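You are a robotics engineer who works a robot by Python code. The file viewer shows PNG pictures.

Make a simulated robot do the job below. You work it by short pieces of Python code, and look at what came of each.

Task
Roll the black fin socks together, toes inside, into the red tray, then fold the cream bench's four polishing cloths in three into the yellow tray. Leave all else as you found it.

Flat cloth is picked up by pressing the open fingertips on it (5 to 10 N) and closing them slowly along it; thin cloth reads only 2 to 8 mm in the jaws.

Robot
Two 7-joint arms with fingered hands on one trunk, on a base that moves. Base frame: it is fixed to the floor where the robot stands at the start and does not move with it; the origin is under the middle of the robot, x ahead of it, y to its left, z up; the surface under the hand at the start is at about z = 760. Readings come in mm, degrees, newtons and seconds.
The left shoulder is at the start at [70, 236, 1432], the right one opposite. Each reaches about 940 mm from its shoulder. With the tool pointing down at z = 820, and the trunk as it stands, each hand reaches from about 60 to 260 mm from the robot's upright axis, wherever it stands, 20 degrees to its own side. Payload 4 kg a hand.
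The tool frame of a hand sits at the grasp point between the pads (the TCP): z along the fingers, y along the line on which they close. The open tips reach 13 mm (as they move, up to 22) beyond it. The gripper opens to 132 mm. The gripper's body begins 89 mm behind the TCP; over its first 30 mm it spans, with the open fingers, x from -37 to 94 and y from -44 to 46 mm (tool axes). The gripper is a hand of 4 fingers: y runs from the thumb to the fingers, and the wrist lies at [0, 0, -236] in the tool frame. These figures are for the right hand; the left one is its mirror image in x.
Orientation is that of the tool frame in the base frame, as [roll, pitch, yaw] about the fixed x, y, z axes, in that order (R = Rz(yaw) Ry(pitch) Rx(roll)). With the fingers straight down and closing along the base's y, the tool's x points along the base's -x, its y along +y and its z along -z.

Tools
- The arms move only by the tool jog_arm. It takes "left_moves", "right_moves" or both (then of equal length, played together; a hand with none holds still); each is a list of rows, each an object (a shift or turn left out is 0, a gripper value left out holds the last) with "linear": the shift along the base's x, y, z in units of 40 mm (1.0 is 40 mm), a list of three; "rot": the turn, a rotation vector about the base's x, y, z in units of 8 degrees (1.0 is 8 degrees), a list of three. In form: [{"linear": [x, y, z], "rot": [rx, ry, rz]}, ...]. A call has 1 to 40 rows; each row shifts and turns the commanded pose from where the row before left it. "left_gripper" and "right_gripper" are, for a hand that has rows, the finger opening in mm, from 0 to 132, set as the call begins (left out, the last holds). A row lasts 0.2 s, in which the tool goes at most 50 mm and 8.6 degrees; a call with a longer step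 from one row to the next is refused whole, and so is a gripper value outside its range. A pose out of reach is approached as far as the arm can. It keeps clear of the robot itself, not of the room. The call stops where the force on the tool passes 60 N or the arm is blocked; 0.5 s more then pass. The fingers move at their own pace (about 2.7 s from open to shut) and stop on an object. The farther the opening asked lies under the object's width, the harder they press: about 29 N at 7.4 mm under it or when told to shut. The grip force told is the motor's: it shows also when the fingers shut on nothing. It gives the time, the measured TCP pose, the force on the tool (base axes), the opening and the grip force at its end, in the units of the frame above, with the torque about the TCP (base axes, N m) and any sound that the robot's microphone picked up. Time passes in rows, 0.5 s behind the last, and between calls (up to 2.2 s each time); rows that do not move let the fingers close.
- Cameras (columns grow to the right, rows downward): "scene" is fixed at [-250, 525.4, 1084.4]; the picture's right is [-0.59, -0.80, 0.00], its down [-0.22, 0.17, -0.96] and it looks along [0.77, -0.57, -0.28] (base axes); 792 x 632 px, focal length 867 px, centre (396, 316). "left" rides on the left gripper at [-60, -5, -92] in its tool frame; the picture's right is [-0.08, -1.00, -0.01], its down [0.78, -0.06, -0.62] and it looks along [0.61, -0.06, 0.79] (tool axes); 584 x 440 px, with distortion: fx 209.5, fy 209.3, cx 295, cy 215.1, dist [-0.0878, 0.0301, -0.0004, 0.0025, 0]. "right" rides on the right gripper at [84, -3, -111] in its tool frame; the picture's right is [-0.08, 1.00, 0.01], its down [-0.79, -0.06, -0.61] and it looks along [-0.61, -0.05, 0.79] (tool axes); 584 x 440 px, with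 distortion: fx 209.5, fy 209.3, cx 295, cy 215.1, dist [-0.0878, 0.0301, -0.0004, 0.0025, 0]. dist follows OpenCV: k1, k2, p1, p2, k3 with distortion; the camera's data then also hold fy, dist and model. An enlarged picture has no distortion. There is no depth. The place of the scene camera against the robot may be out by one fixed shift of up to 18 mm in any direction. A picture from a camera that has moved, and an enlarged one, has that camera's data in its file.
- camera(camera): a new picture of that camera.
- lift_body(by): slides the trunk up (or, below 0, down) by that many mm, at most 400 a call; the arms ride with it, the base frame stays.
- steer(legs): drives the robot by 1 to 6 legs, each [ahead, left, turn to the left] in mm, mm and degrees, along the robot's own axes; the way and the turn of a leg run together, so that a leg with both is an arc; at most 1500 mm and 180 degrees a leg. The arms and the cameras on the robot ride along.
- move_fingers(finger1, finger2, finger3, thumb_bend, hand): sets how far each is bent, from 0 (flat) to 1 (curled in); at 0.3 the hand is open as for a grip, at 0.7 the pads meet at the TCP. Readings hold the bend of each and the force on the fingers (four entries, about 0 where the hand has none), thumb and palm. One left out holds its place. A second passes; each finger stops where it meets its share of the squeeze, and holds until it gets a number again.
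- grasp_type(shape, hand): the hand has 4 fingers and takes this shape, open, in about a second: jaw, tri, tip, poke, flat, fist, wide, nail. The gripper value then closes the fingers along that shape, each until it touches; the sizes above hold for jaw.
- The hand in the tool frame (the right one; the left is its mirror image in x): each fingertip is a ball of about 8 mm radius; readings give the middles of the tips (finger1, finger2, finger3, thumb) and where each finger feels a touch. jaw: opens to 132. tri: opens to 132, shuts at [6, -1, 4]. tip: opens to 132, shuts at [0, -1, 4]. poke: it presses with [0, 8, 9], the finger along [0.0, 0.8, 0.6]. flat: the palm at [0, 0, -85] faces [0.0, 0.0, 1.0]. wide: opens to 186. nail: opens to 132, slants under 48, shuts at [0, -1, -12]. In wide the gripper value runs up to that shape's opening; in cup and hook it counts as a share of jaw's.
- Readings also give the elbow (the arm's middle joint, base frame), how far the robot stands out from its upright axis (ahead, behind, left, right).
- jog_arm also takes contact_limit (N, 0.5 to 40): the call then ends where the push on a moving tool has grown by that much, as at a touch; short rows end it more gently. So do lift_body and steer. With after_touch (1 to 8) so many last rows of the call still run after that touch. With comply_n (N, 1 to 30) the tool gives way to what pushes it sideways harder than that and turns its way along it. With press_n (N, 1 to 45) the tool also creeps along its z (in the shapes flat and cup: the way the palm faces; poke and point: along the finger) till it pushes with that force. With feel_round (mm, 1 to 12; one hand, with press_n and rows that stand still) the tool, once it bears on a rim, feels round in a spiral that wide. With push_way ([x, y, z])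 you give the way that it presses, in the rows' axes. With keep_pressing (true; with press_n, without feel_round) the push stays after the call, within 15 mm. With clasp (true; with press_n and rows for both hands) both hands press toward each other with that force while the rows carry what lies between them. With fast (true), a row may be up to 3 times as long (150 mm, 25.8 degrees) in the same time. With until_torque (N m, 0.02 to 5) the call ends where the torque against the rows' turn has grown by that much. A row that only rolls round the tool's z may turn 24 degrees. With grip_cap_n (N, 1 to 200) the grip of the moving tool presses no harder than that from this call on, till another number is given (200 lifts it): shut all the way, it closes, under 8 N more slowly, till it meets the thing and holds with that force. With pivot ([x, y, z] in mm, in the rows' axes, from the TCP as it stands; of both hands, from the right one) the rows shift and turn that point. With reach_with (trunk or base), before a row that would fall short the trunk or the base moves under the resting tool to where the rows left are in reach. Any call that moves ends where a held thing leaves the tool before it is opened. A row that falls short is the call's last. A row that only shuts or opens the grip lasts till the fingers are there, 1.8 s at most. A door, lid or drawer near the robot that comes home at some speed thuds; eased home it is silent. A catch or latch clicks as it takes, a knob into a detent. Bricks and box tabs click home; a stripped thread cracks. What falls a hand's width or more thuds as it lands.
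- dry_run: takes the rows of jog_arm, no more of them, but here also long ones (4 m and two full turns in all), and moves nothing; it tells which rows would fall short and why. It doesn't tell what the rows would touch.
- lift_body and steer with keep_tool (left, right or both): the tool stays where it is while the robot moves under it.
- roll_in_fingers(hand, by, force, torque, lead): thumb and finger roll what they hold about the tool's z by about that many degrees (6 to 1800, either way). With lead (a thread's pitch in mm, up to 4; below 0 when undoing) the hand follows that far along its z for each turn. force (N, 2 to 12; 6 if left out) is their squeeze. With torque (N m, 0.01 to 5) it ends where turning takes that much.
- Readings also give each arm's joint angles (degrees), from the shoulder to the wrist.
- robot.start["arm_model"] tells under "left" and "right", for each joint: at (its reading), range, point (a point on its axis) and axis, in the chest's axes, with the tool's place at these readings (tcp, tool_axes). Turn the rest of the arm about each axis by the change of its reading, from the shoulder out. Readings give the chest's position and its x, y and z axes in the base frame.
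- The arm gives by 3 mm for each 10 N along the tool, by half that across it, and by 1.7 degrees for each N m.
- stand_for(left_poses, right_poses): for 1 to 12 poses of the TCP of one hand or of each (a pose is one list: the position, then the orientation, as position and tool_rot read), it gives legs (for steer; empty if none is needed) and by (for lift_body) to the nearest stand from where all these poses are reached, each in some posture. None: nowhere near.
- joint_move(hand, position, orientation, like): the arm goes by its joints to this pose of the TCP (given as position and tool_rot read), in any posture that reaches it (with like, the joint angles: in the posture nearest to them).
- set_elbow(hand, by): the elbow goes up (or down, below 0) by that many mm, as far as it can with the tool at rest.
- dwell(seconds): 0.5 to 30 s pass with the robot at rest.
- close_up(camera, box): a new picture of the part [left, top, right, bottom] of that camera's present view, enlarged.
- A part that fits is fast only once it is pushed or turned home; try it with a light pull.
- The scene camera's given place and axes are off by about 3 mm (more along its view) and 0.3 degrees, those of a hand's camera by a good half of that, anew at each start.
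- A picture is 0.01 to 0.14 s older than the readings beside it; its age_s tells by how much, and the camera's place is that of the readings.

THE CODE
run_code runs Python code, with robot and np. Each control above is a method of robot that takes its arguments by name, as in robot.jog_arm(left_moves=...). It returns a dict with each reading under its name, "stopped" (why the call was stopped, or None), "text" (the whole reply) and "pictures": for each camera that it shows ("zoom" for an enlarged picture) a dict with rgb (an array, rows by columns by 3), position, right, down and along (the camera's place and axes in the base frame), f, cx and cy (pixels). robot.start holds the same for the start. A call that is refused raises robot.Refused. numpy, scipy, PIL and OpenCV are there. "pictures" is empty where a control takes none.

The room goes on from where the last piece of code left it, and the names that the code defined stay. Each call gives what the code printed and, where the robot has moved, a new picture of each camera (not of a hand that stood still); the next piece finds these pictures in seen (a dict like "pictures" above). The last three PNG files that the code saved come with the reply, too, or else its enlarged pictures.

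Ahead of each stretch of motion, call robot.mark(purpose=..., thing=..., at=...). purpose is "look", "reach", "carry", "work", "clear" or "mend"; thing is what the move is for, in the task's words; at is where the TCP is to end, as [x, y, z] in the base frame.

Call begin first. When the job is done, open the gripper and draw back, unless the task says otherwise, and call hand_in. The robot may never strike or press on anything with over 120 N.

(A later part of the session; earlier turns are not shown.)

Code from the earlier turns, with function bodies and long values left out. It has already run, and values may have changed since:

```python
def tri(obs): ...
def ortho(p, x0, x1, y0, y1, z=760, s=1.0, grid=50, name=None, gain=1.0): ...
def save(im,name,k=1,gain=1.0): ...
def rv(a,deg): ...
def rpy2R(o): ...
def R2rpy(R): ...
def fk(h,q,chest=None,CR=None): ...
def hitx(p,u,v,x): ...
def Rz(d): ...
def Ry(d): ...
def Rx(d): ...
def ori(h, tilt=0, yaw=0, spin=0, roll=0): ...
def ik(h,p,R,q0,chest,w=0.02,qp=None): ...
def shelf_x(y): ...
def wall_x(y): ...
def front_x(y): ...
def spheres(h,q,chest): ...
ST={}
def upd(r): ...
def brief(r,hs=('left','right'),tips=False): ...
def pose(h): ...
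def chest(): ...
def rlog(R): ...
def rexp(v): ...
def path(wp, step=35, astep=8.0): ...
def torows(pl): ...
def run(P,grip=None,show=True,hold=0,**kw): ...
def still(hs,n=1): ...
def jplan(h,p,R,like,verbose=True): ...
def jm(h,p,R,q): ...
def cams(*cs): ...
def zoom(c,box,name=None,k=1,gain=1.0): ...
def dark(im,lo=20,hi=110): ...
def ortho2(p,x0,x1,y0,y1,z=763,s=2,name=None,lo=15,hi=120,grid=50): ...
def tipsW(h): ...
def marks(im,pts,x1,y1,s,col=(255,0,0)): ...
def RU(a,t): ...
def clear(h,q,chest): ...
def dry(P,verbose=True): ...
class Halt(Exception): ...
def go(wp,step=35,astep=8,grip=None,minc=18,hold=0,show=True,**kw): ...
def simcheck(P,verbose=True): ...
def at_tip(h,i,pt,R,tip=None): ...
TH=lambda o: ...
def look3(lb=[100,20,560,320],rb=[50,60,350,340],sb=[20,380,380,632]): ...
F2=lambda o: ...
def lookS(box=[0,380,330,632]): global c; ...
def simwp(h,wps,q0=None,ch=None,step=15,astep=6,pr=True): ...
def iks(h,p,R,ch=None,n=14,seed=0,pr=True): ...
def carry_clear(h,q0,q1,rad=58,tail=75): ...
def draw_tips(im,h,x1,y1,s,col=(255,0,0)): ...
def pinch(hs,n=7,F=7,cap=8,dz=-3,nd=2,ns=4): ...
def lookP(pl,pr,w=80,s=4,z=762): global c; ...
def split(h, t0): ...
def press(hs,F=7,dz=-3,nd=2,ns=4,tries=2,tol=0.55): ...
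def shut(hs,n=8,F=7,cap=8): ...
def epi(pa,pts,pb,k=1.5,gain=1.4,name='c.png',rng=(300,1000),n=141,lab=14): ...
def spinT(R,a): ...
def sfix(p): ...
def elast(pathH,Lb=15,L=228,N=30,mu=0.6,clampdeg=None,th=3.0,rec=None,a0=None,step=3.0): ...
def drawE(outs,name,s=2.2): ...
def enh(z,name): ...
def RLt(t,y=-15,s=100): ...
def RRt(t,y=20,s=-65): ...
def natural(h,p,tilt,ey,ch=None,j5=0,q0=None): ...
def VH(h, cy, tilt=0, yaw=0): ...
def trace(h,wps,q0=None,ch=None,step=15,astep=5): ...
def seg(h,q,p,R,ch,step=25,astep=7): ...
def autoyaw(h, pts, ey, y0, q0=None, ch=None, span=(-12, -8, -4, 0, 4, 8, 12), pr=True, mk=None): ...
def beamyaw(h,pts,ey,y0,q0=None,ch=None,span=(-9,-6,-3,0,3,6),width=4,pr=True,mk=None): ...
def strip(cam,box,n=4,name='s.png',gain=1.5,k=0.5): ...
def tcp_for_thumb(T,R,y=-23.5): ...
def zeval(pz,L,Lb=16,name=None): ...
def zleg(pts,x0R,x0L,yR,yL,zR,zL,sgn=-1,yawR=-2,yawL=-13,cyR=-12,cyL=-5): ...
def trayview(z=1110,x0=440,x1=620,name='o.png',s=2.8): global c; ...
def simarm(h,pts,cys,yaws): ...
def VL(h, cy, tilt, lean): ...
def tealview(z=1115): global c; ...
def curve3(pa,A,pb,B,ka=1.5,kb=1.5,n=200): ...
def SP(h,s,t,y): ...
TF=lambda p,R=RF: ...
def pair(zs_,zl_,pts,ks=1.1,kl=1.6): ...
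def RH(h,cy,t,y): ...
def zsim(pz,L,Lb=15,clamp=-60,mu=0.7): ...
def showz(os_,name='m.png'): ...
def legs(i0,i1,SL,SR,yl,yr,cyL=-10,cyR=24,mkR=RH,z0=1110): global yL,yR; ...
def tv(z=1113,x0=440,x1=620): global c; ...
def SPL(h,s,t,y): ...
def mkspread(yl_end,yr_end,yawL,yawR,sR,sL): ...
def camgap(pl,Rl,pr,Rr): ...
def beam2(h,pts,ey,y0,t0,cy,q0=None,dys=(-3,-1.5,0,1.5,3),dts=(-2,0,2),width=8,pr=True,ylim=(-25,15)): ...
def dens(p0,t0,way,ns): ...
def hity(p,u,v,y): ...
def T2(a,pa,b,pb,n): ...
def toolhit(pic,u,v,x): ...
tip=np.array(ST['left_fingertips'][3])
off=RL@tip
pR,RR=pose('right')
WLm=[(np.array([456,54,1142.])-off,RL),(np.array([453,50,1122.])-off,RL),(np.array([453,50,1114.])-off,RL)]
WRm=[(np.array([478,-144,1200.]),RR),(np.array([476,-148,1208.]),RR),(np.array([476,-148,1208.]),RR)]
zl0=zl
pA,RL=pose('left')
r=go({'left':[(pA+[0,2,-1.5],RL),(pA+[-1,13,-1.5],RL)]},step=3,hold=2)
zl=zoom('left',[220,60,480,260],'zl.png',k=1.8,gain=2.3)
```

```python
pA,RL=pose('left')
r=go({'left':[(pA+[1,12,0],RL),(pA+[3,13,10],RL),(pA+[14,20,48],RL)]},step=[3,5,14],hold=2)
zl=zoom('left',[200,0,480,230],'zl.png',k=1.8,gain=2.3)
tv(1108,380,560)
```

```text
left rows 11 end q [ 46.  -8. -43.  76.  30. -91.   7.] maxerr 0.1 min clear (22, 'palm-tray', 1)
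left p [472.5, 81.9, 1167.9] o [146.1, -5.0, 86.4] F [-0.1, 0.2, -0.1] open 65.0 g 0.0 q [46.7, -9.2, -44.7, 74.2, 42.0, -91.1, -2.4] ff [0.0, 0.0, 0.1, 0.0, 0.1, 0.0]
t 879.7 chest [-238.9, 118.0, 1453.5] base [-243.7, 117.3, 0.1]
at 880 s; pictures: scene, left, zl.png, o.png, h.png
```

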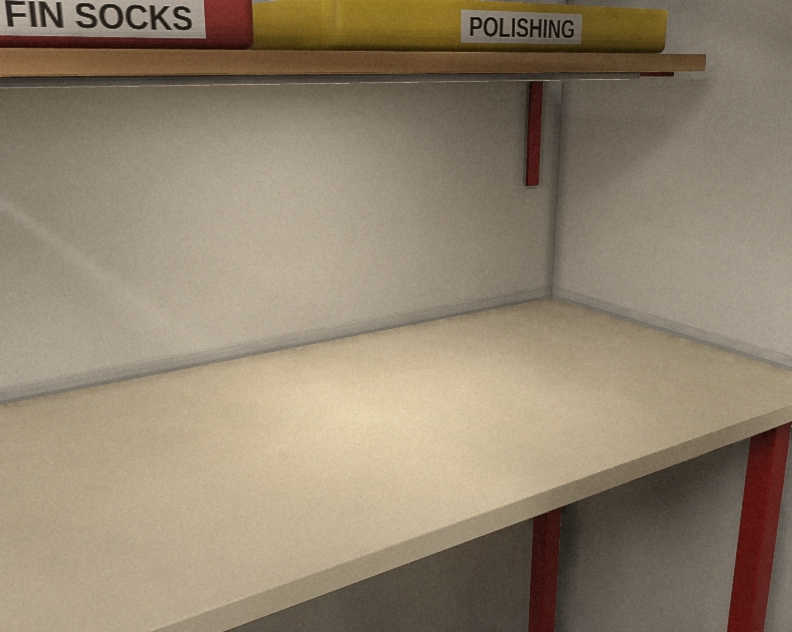

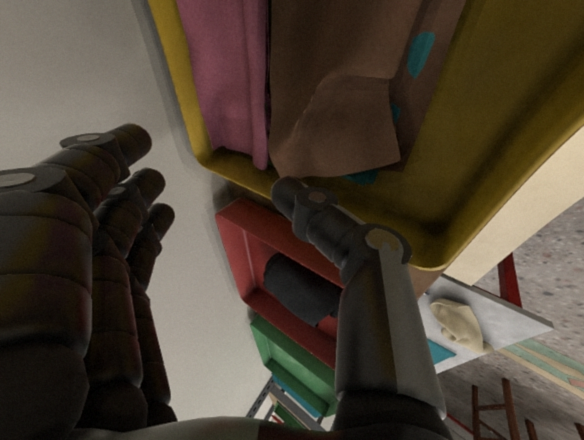

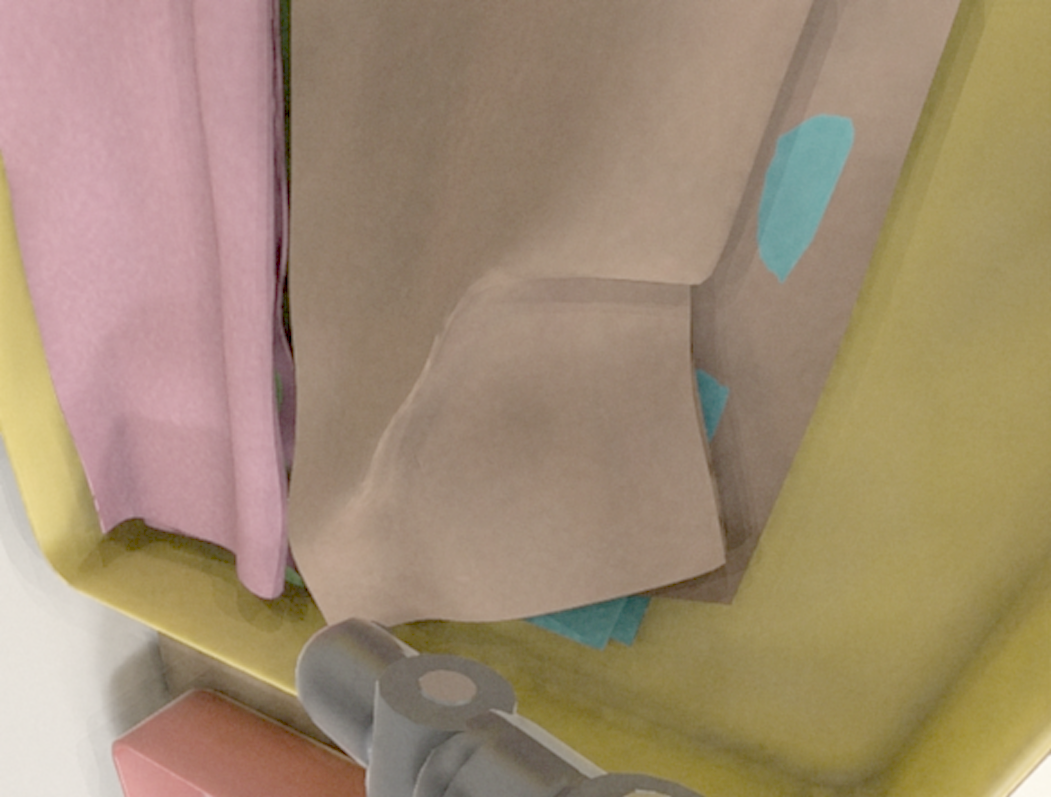

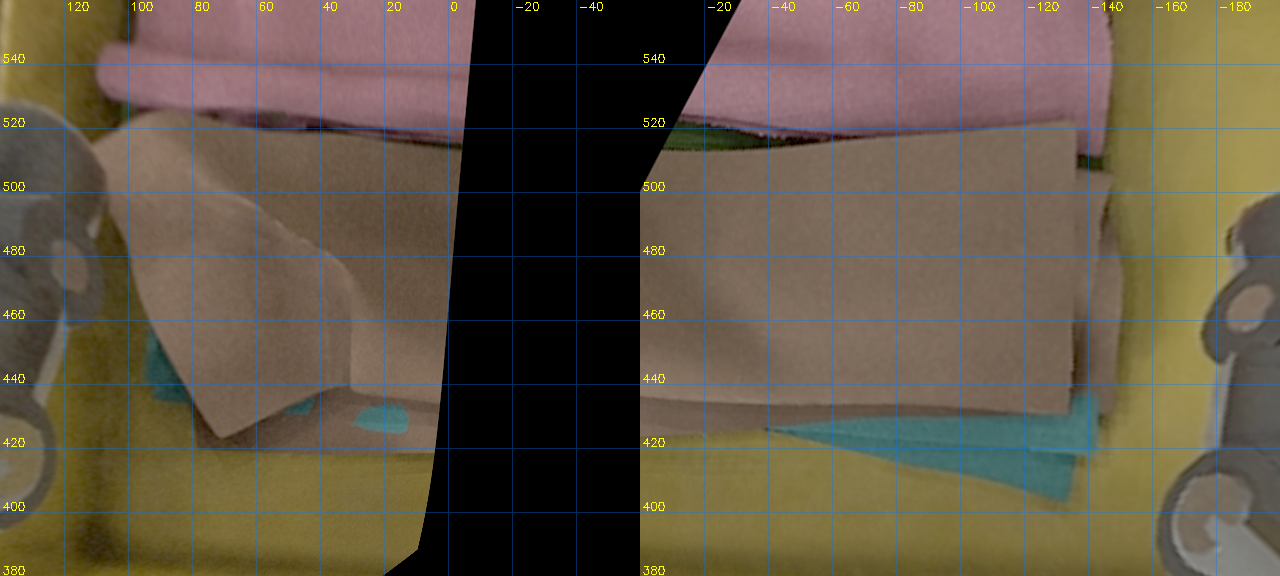

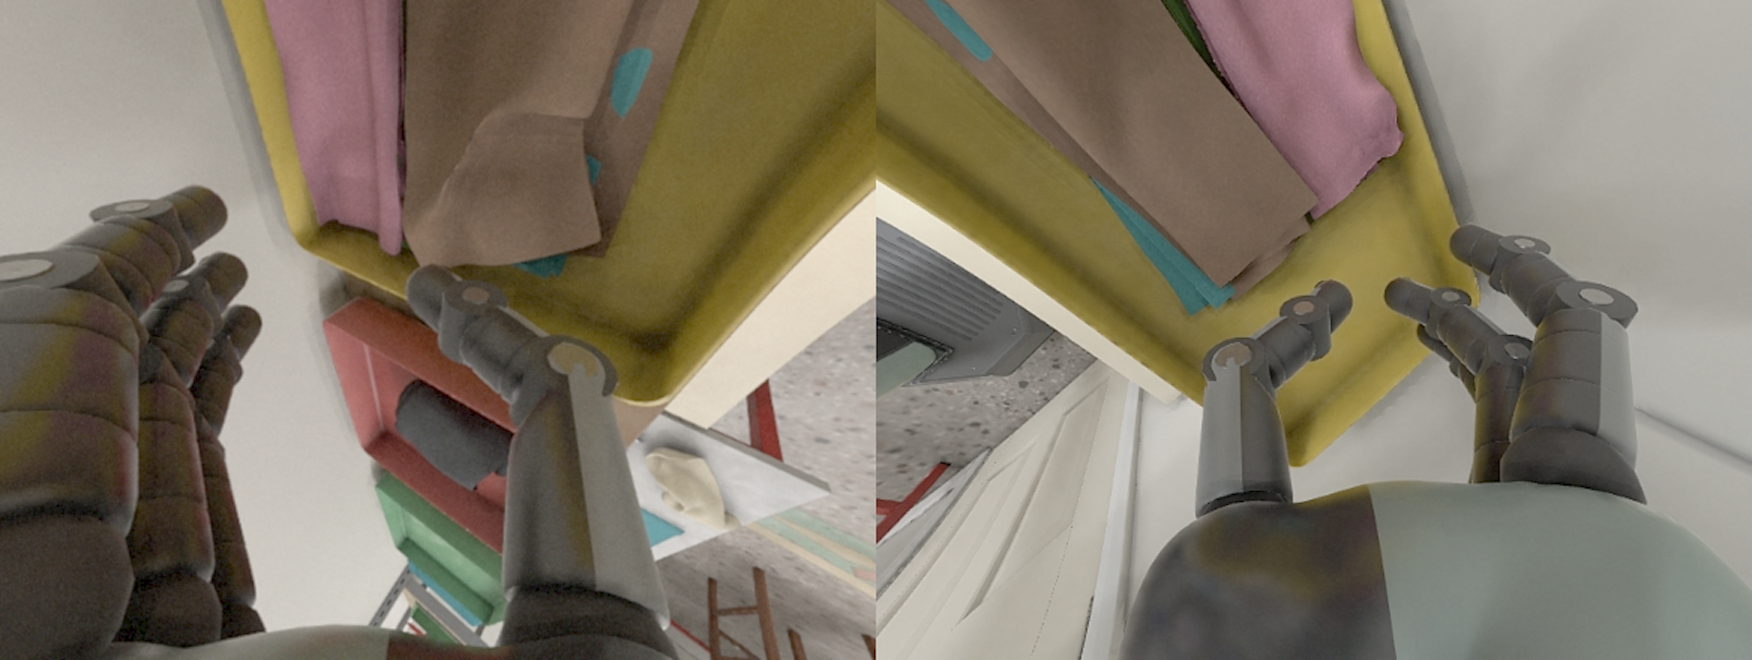

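```python
wayR=[((448,-136,1256),42),((385,-110,1262),56),((318,-80,1238),68)]
wayL=[((455,98,1246),44),((388,138,1260),56),((322,168,1238),66)]
ns=[3,3,3]
ptsR=dens(pose('right')[0],28,wayR,ns); ptsL=dens(pose('left')[0],34,wayL,ns)
WR=beam2('right',ptsR,-190,-8,28,-30,dys=(-2,0,2),dts=(0,),width=6)
WL=beam2('left',ptsL,360,4,34,-5.5,dys=(-4,-2,0),dts=(0,),width=6)
wp={'left':WL,'right':WR}; P=path(wp,35,8); print(simcheck(P))
for h in ('left','right'):
    print(h,[ (p+R@np.array([0,-76,4.])).round()[[0,2]].tolist() for p,R in P[h]])
```

```text
right [ 467. -144. 1224.] 32.7 -8 [  40.   11.  -16.   96.   38. -104.    6.] 0.0 -175 (95, 'fore-rwall')
right [ 458. -140. 1240.] 37.3 -8 [  38.   13.  -18.  102.   39. -102.    8.] 0.0 -185 (85, 'fore-rwall')
right [ 448. -136. 1256.] 42.0 -6 [  35.   13.  -18.  107.   40. -100.    8.] 0.0 -188 (82, 'fore-rwall')
right [ 427. -127. 1258.] 46.7 -4 [ 30.  14. -18. 115.  42. -97.   9.] 0.0 -192 (78, 'fore-rwall')
right [ 406. -119. 1260.] 51.3 -2 [ 25.  14. -18. 121.  43. -93.   9.] 0.0 -192 (78, 'fore-rwall')
right [ 385. -110. 1262.] 56.0 0 [ 19.  12. -18. 127.  45. -88.   7.] 0.0 -182 (88, 'fore-rwall')
right [ 363. -100. 1254.] 60.0 0 [ 13.  14. -21. 132.  46. -82.   9.] 0.0 -191 (79, 'fore-rwall')
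right [ 340.  -90. 1246.] 64.0 0 [  8.  17. -25. 136.  49. -74.   9.] 0.0 -204 (66, 'fore-rwall')
right [ 318.  -80. 1238.] 68.0 0 [  2.  17. -29. 139.  51. -64.   9.] 0.0 -206 (64, 'fore-rwall')
left [ 467.   87. 1194.] 37.3 4 [ 48.  -6. -48.  79.  43. -93.  -1.] 0.0 293 (93, 'palm-tray')
left [ 461.   93. 1220.] 40.7 4 [ 50.  -3. -52.  84.  45. -96.   1.] 0.0 312 (115, 'palm-tray')
left [ 455.   98. 1246.] 44.0 4 [ 52.   0. -56.  89.  46. -98.   3.] 0.0 330 (137, 'palm-tray')
left [ 433.  111. 1251.] 48.0 0 [ 50.   6. -59.  99.  49. -97.   5.] 0.0 366 (139, 'palm-tray')
left [ 410.  125. 1255.] 52.0 -4 [ 47.  12. -60. 108.  51. -94.   6.] 0.0 398 (144, 'palm-tray')
left [ 388.  138. 1260.] 56.0 -8 [ 43.  16. -60. 116.  53. -91.   7.] 0.0 425 (153, 'palm-tray')
left [ 366.  148. 1253.] 59.3 -12 [ 35.  18. -57. 123.  54. -84.   4.] 0.0 436 (154, 'palm-tray')
left [ 344.  158. 1245.] 62.7 -16 [ 19.  13. -44. 129.  43. -75.  -1.] 0.1 408 (157, 'fore-scenecam')
left [ 322.  168. 1238.] 66.0 -18 [  6.   9. -34. 134.  26. -68.   5.] 0.1 393 (105, 'fore-scenecam')
left rows 9 end q [  7.  11. -35. 134.  25. -69.   7.] maxerr 0.1 min clear (93, 'palm-tray', 1)
right rows 9 end q [  2.  17. -29. 139.  51. -64.   9.] maxerr 0.0 min clear (64, 'fore-rwall', 9)
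64
left [[412.0, 1122.0], [409.0, 1145.0], [406.0, 1168.0], [403.0, 1191.0], [385.0, 1192.0], [367.0, 1193.0], [349.0, 1195.0], [330.0, 1186.0], [311.0, 1177.0], [292.0, 1169.0]]
right [[421.0, 1172.0], [414.0, 1183.0], [408.0, 1194.0], [403.0, 1207.0], [385.0, 1206.0], [368.0, 1205.0], [352.0, 1205.0], [333.0, 1195.0], [315.0, 1185.0], [297.0, 1175.0]]
at 880 s; pictures: none, as the robot has not moved
```

```python
wayL=[((455,92,1246),44),((388,112,1260),56),((318,132,1238),66)]
ptsL=dens(pose('left')[0],34,wayL,ns)
WL=[(p,VH('left',-5.5,t,y)) for (p,t),y in zip(ptsL,(4,4,3,2,0,-2,-4,-6,-8))]
print([t[1:] for t in trace('left',WL)])
robot.mark(purpose='clear',thing='polishing cloths in the yellow tray',at=[318,-80,1238])
r=go({'left':WL,'right':WR},step=30,astep=8,grip={'left':132,'right':132},hold=4)
print(ST['left_elbow'],ST['right_elbow'],tipsW('left').round(),tipsW('right').round())
c=cams('left','right','scene')
save(c['left']['rgb'],'l.png',k=1.6,gain=1.7); save(c['right']['rgb'],'r.png',k=1.6,gain=1.6)
```

```text
[(np.float64(0.0), 284, 292, 292), (np.float64(0.0), 300, 309, 309), (np.float64(0.0), 317, 325, 325), (np.float64(0.0), 342, 358, 358), (np.float64(0.0), 375, 391, 391), (np.float64(0.0), 408, 424, 424), (np.float64(0.0), 440, 455, 455), (np.float64(0.0), 469, 481, 481), (np.float64(0.0), 490, 492, 492)]
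left rows 9 end q [  80.   29. -113.  129.   46.  -90.   64.] maxerr 0.1 min clear (93, 'palm-tray', 1)
right rows 9 end q [  2.  17. -29. 139.  51. -64.   9.] maxerr 0.0 min clear (64, 'fore-rwall', 9)
left p [318.4, 132.2, 1237.6] o [114.1, 2.3, 82.9] F [0.2, 0.2, 0.0] open 131.4 g 0.1 q [81.6, 27.8, -115.4, 128.5, 51.2, -90.3, 60.5] ff [0.0, 0.0, 0.1, 0.0, 0.0, 0.0]
right p [317.3, -79.3, 1238.6] o [115.0, -27.5, 77.9] F [-0.5, 0.0, 0.8] open 132.0 g 0.0 q [1.8, 16.6, -28.3, 139.5, 51.1, -64.8, 8.1] ff [0.0, 0.0, 0.0, 0.0, 0.0, 0.1]
t 883.1 chest [-241.1, 119.0, 1453.5] base [-243.7, 117.3, 0.1]
[139.9, 492.0, 1394.1] [-137.0, -201.0, 1118.0] [[ 351.  108. 1304.]
 [ 353.  131. 1303.]
 [ 356.  153. 1302.]
 [ 290.  132. 1167.]] [[ 344. -110. 1337.]
 [ 346. -116. 1296.]
 [ 336. -150. 1315.]
 [ 296.  -41. 1176.]]
at 883 s; pictures: scene, right, left, l.png, r.png
```

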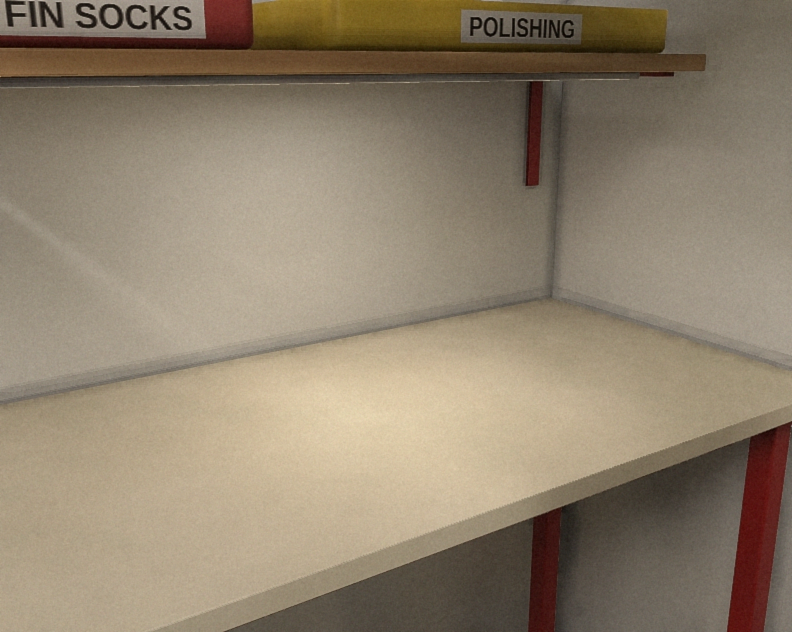

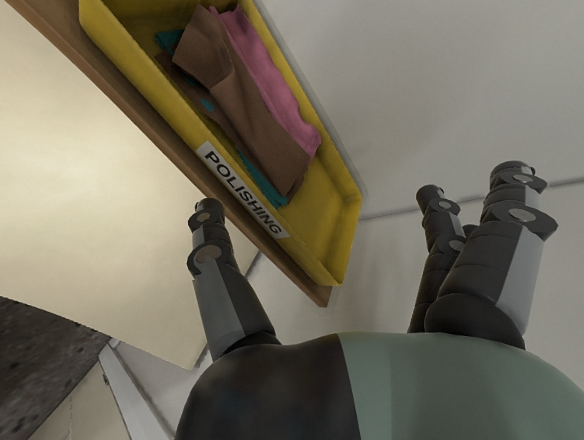

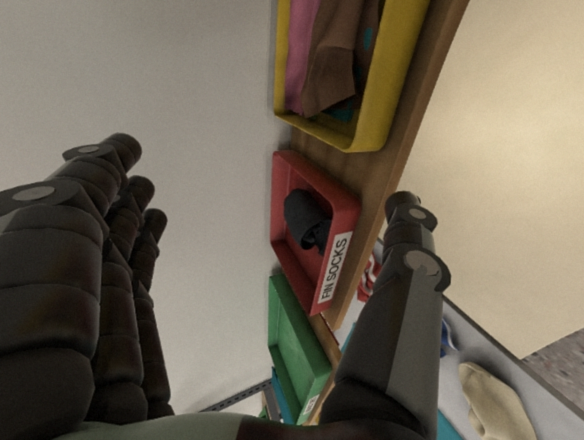

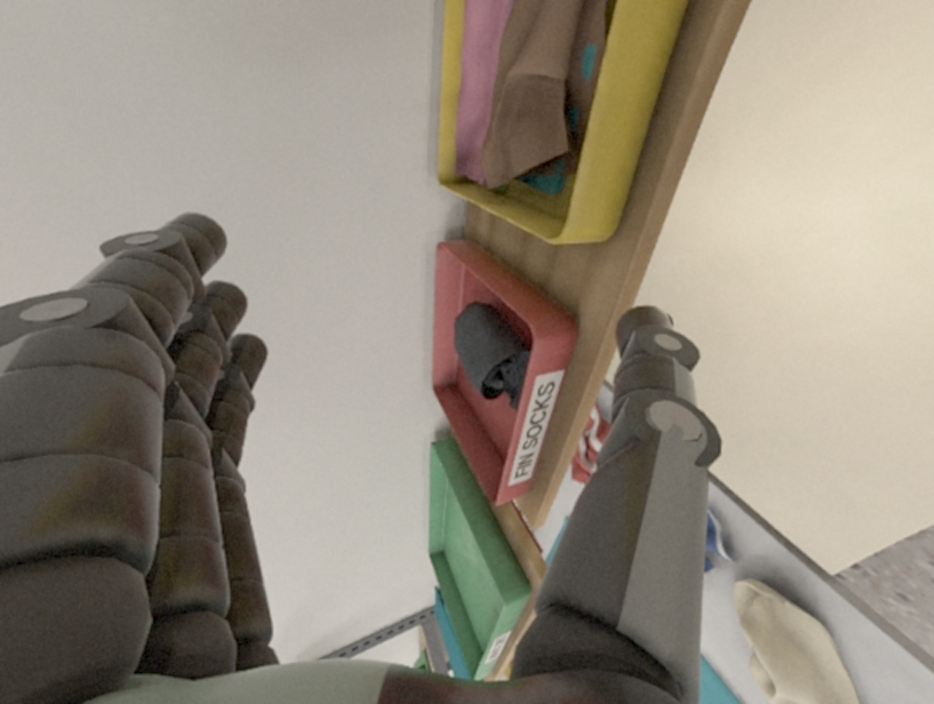

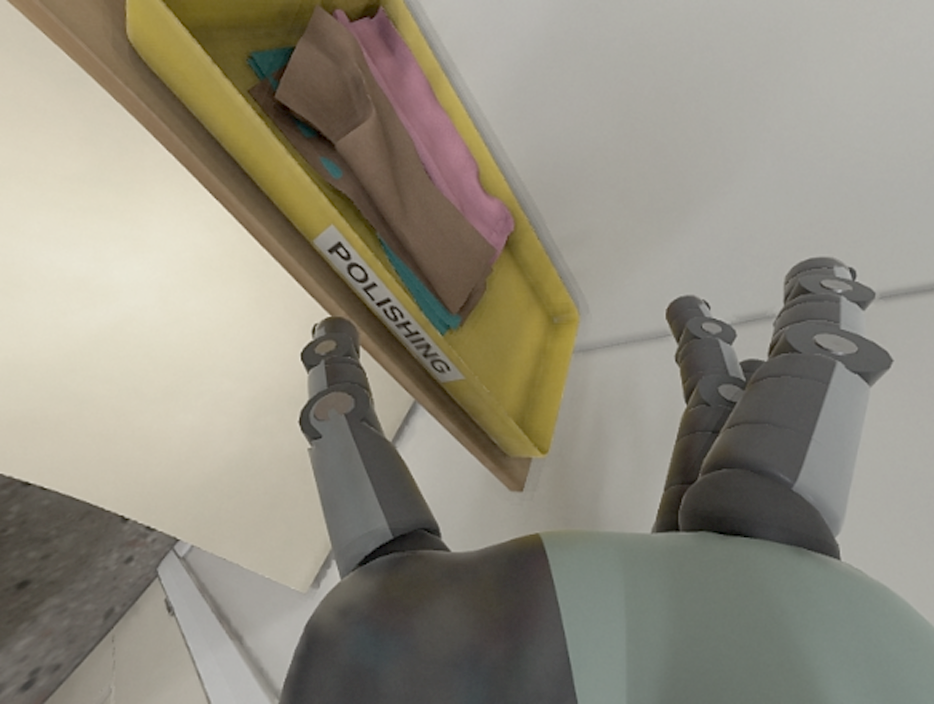

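```python
zr=zoom('right',[120,0,360,220],'zr.png',k=1.9,gain=1.9)
zl=zoom('left',[260,140,380,320],'zl.png',k=1.7,gain=2.4)
zl2=zoom('left',[260,0,430,160],'zl2.png',k=1.7,gain=2.2)
```

```text
at 883 s; pictures: zr.png, zl.png, zl2.png
```

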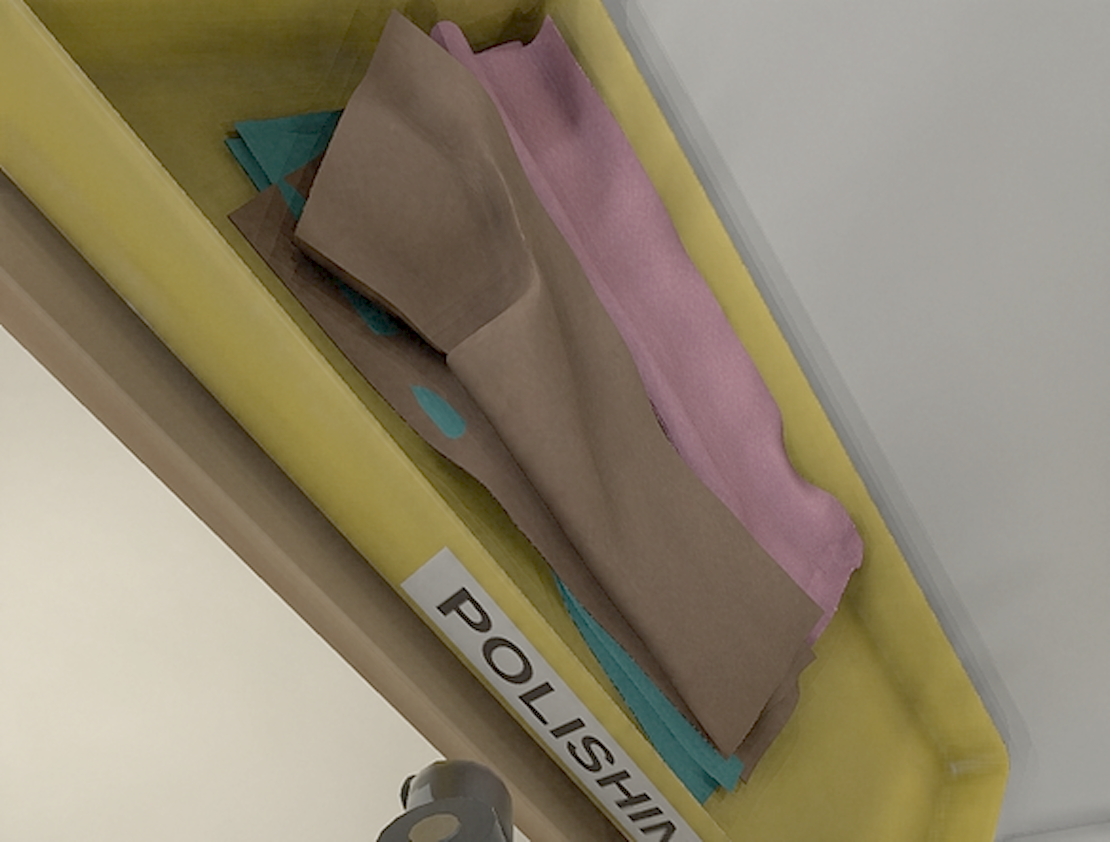

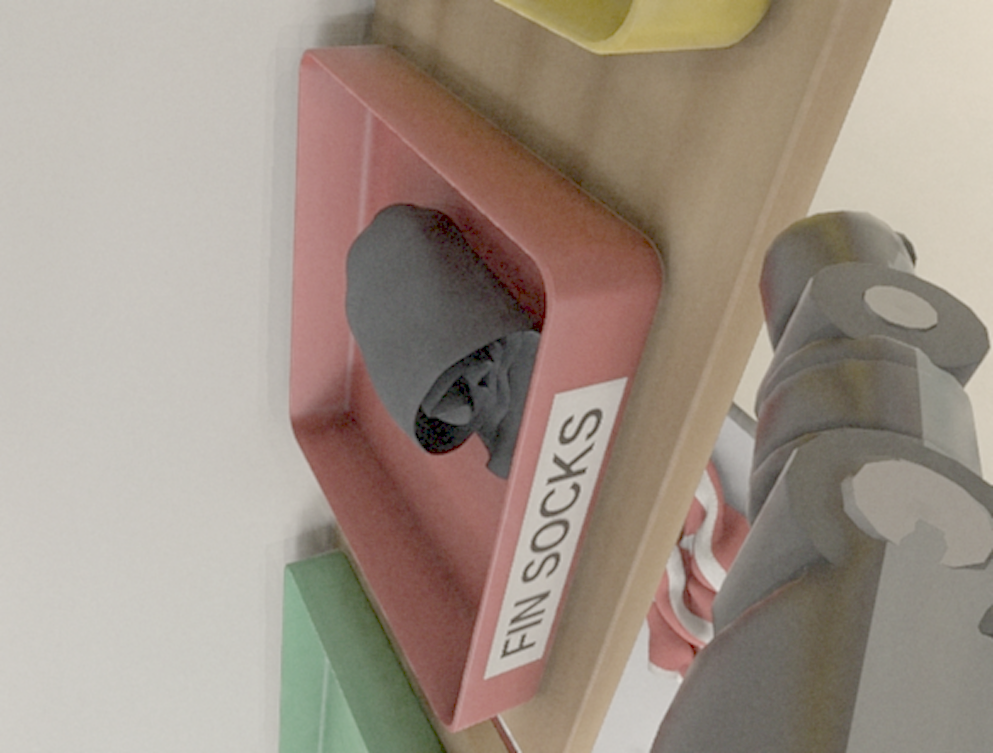

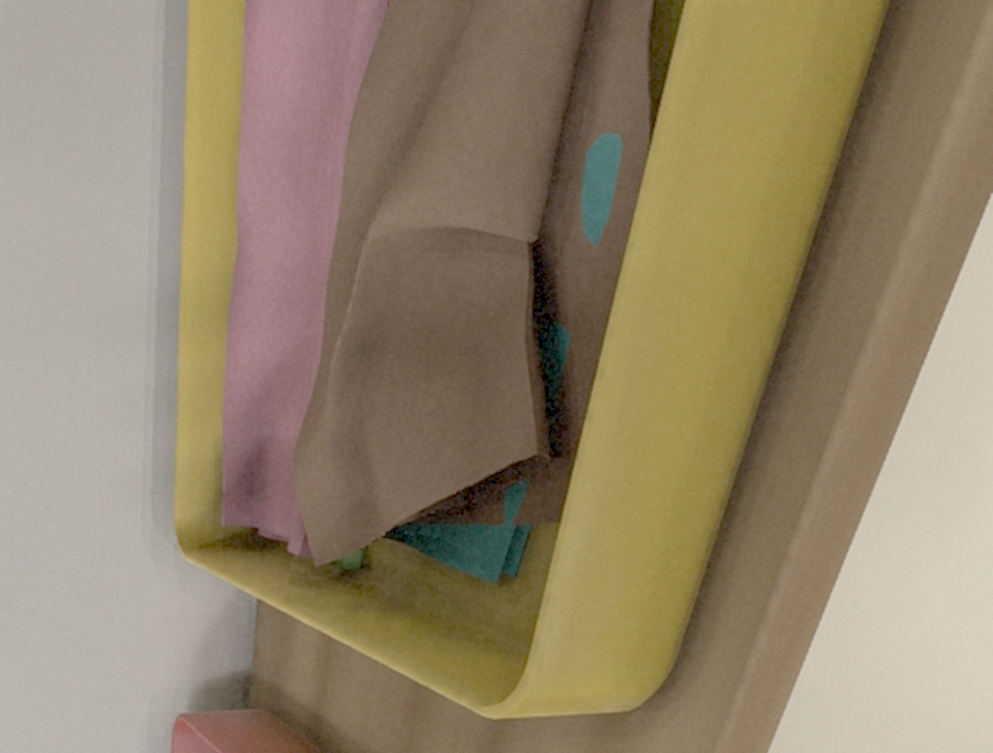

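```python
zrr=zr; 
def T3(a,b,n):
    # left told pose is about 10 mm low
    L=dict(zl2); L['position']=np.array(zl2['position'])+[0,0,dzL]
    X,e=tri([(zrr,a[0]/1.9,a[1]/1.9),(L,b[0]/1.7,b[1]/1.7)]); print(n,X.round(),np.round(e[0],1)); return X
for dzL in (0,8):
    print('dz',dzL)
    T3((236,123),(497,583),'teal corner'); T3((225,141),(517,575),'teal corner2')
    T3((295,240),(537,455),'fold2 left end'); T3((447,357),(532,240),'kink'); T3((393,10),(315,565),'top corner')
    T3((412,387),(597,245),'patch tip'); T3((549,16),(222,525),'pink corner'); T3((535,280),(375,230),'ridge')
```

```text
dz 0
teal corner [ 452.  107. 1092.] 3.5
teal corner2 [ 444.  104. 1092.] 3.4
fold2 left end [ 432.   75. 1101.] 2.3
kink [ 448.   32. 1103.] 3.4
top corner [ 509.  110. 1121.] 3.4
patch tip [ 439.   33. 1091.] 3.3
pink corner [ 614.  107. 1111.] 4.1
ridge [ 471.   32. 1133.] 3.6
dz 8
teal corner [ 450.  106. 1098.] 0.5
teal corner2 [ 442.  103. 1098.] 0.4
fold2 left end [ 429.   74. 1108.] 0.6
kink [ 443.   32. 1111.] 0.5
top corner [ 503.  108. 1128.] 0.0
patch tip [ 434.   32. 1099.] 0.5
pink corner [ 605.  105. 1119.] 0.6
ridge [ 464.   31. 1141.] 0.4
at 883 s; pictures: none, as the robot has not moved
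```

```python
L=dict(zl2); L['position']=np.array(zl2['position'])+[0,0,8.5]
print(zrr['position'],L['position'])
print('crest'); E=curve3(zrr,[(447,357),(470,337),(495,318),(520,298),(533,275),(527,240),(515,205),(500,175)],L,[(532,240),(500,232),(470,227),(420,228),(378,231),(365,250),(355,295),(340,335),(330,380),(330,420)],ka=1.9,kb=1.7)
print('top edge'); E=curve3(zrr,[(393,10),(440,48),(475,78),(497,112),(520,165),(560,235),(600,305),(635,365)],L,[(315,565),(303,520),(296,470),(300,420),(320,365),(326,300),(338,220),(347,140),(365,70),(388,0)],ka=1.9,kb=1.7)
print('side'); E=curve3(zrr,[(380,40),(365,80),(343,112),(320,170),(297,232)],L,[(315,565),(360,548),(400,527),(470,488),(537,455)],ka=1.9,kb=1.7)
print('pink top edge'); E=curve3(zrr,[(549,16),(590,90),(640,170),(685,250)],L,[(222,525),(224,440),(230,340),(237,240),(240,120),(245,0)],ka=1.9,kb=1.7)
```

```text
[ 223.9   -2.9 1311.1] [ 222.1   77.7 1278.9]
crest
[ 442.   32. 1113.] 0.1
[ 445.   31. 1123.] 0.1
[ 452.   31. 1130.] 0.0
[ 461.   31. 1135.] 0.0
[ 466.   33. 1141.] 0.0
[ 481.   43. 1136.] 0.0
[ 485.   51. 1137.] 0.0
[ 487.   60. 1138.] 0.0
top edge
[ 451.   87. 1163.] 0.0
[ 498.   92. 1138.] 0.0
[ 540.   94. 1116.] 0.0
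[ 513.   76. 1133.] 0.1
[ 506.   61. 1133.] 0.0
[ 509.   41. 1129.] 0.0
[ 505.   18. 1129.] 0.0
[ 511.   -3. 1123.] 0.0
side
[ 495.  104. 1124.] 0.0
[ 484.   99. 1119.] 0.1
[ 465.   92. 1120.] 0.1
[ 446.   83. 1116.] 0.0
[ 429.   75. 1110.] 0.0
pink top edge
[ 604.  105. 1120.] 0.4
[ 597.   79. 1122.] 0.0
[ 616.   52. 1114.] 0.1
[ 617.   18. 1112.] 0.0
at 883 s; pictures: none, as the robot has not moved
```

Request:
hand_in()

```text
Handed in.
```

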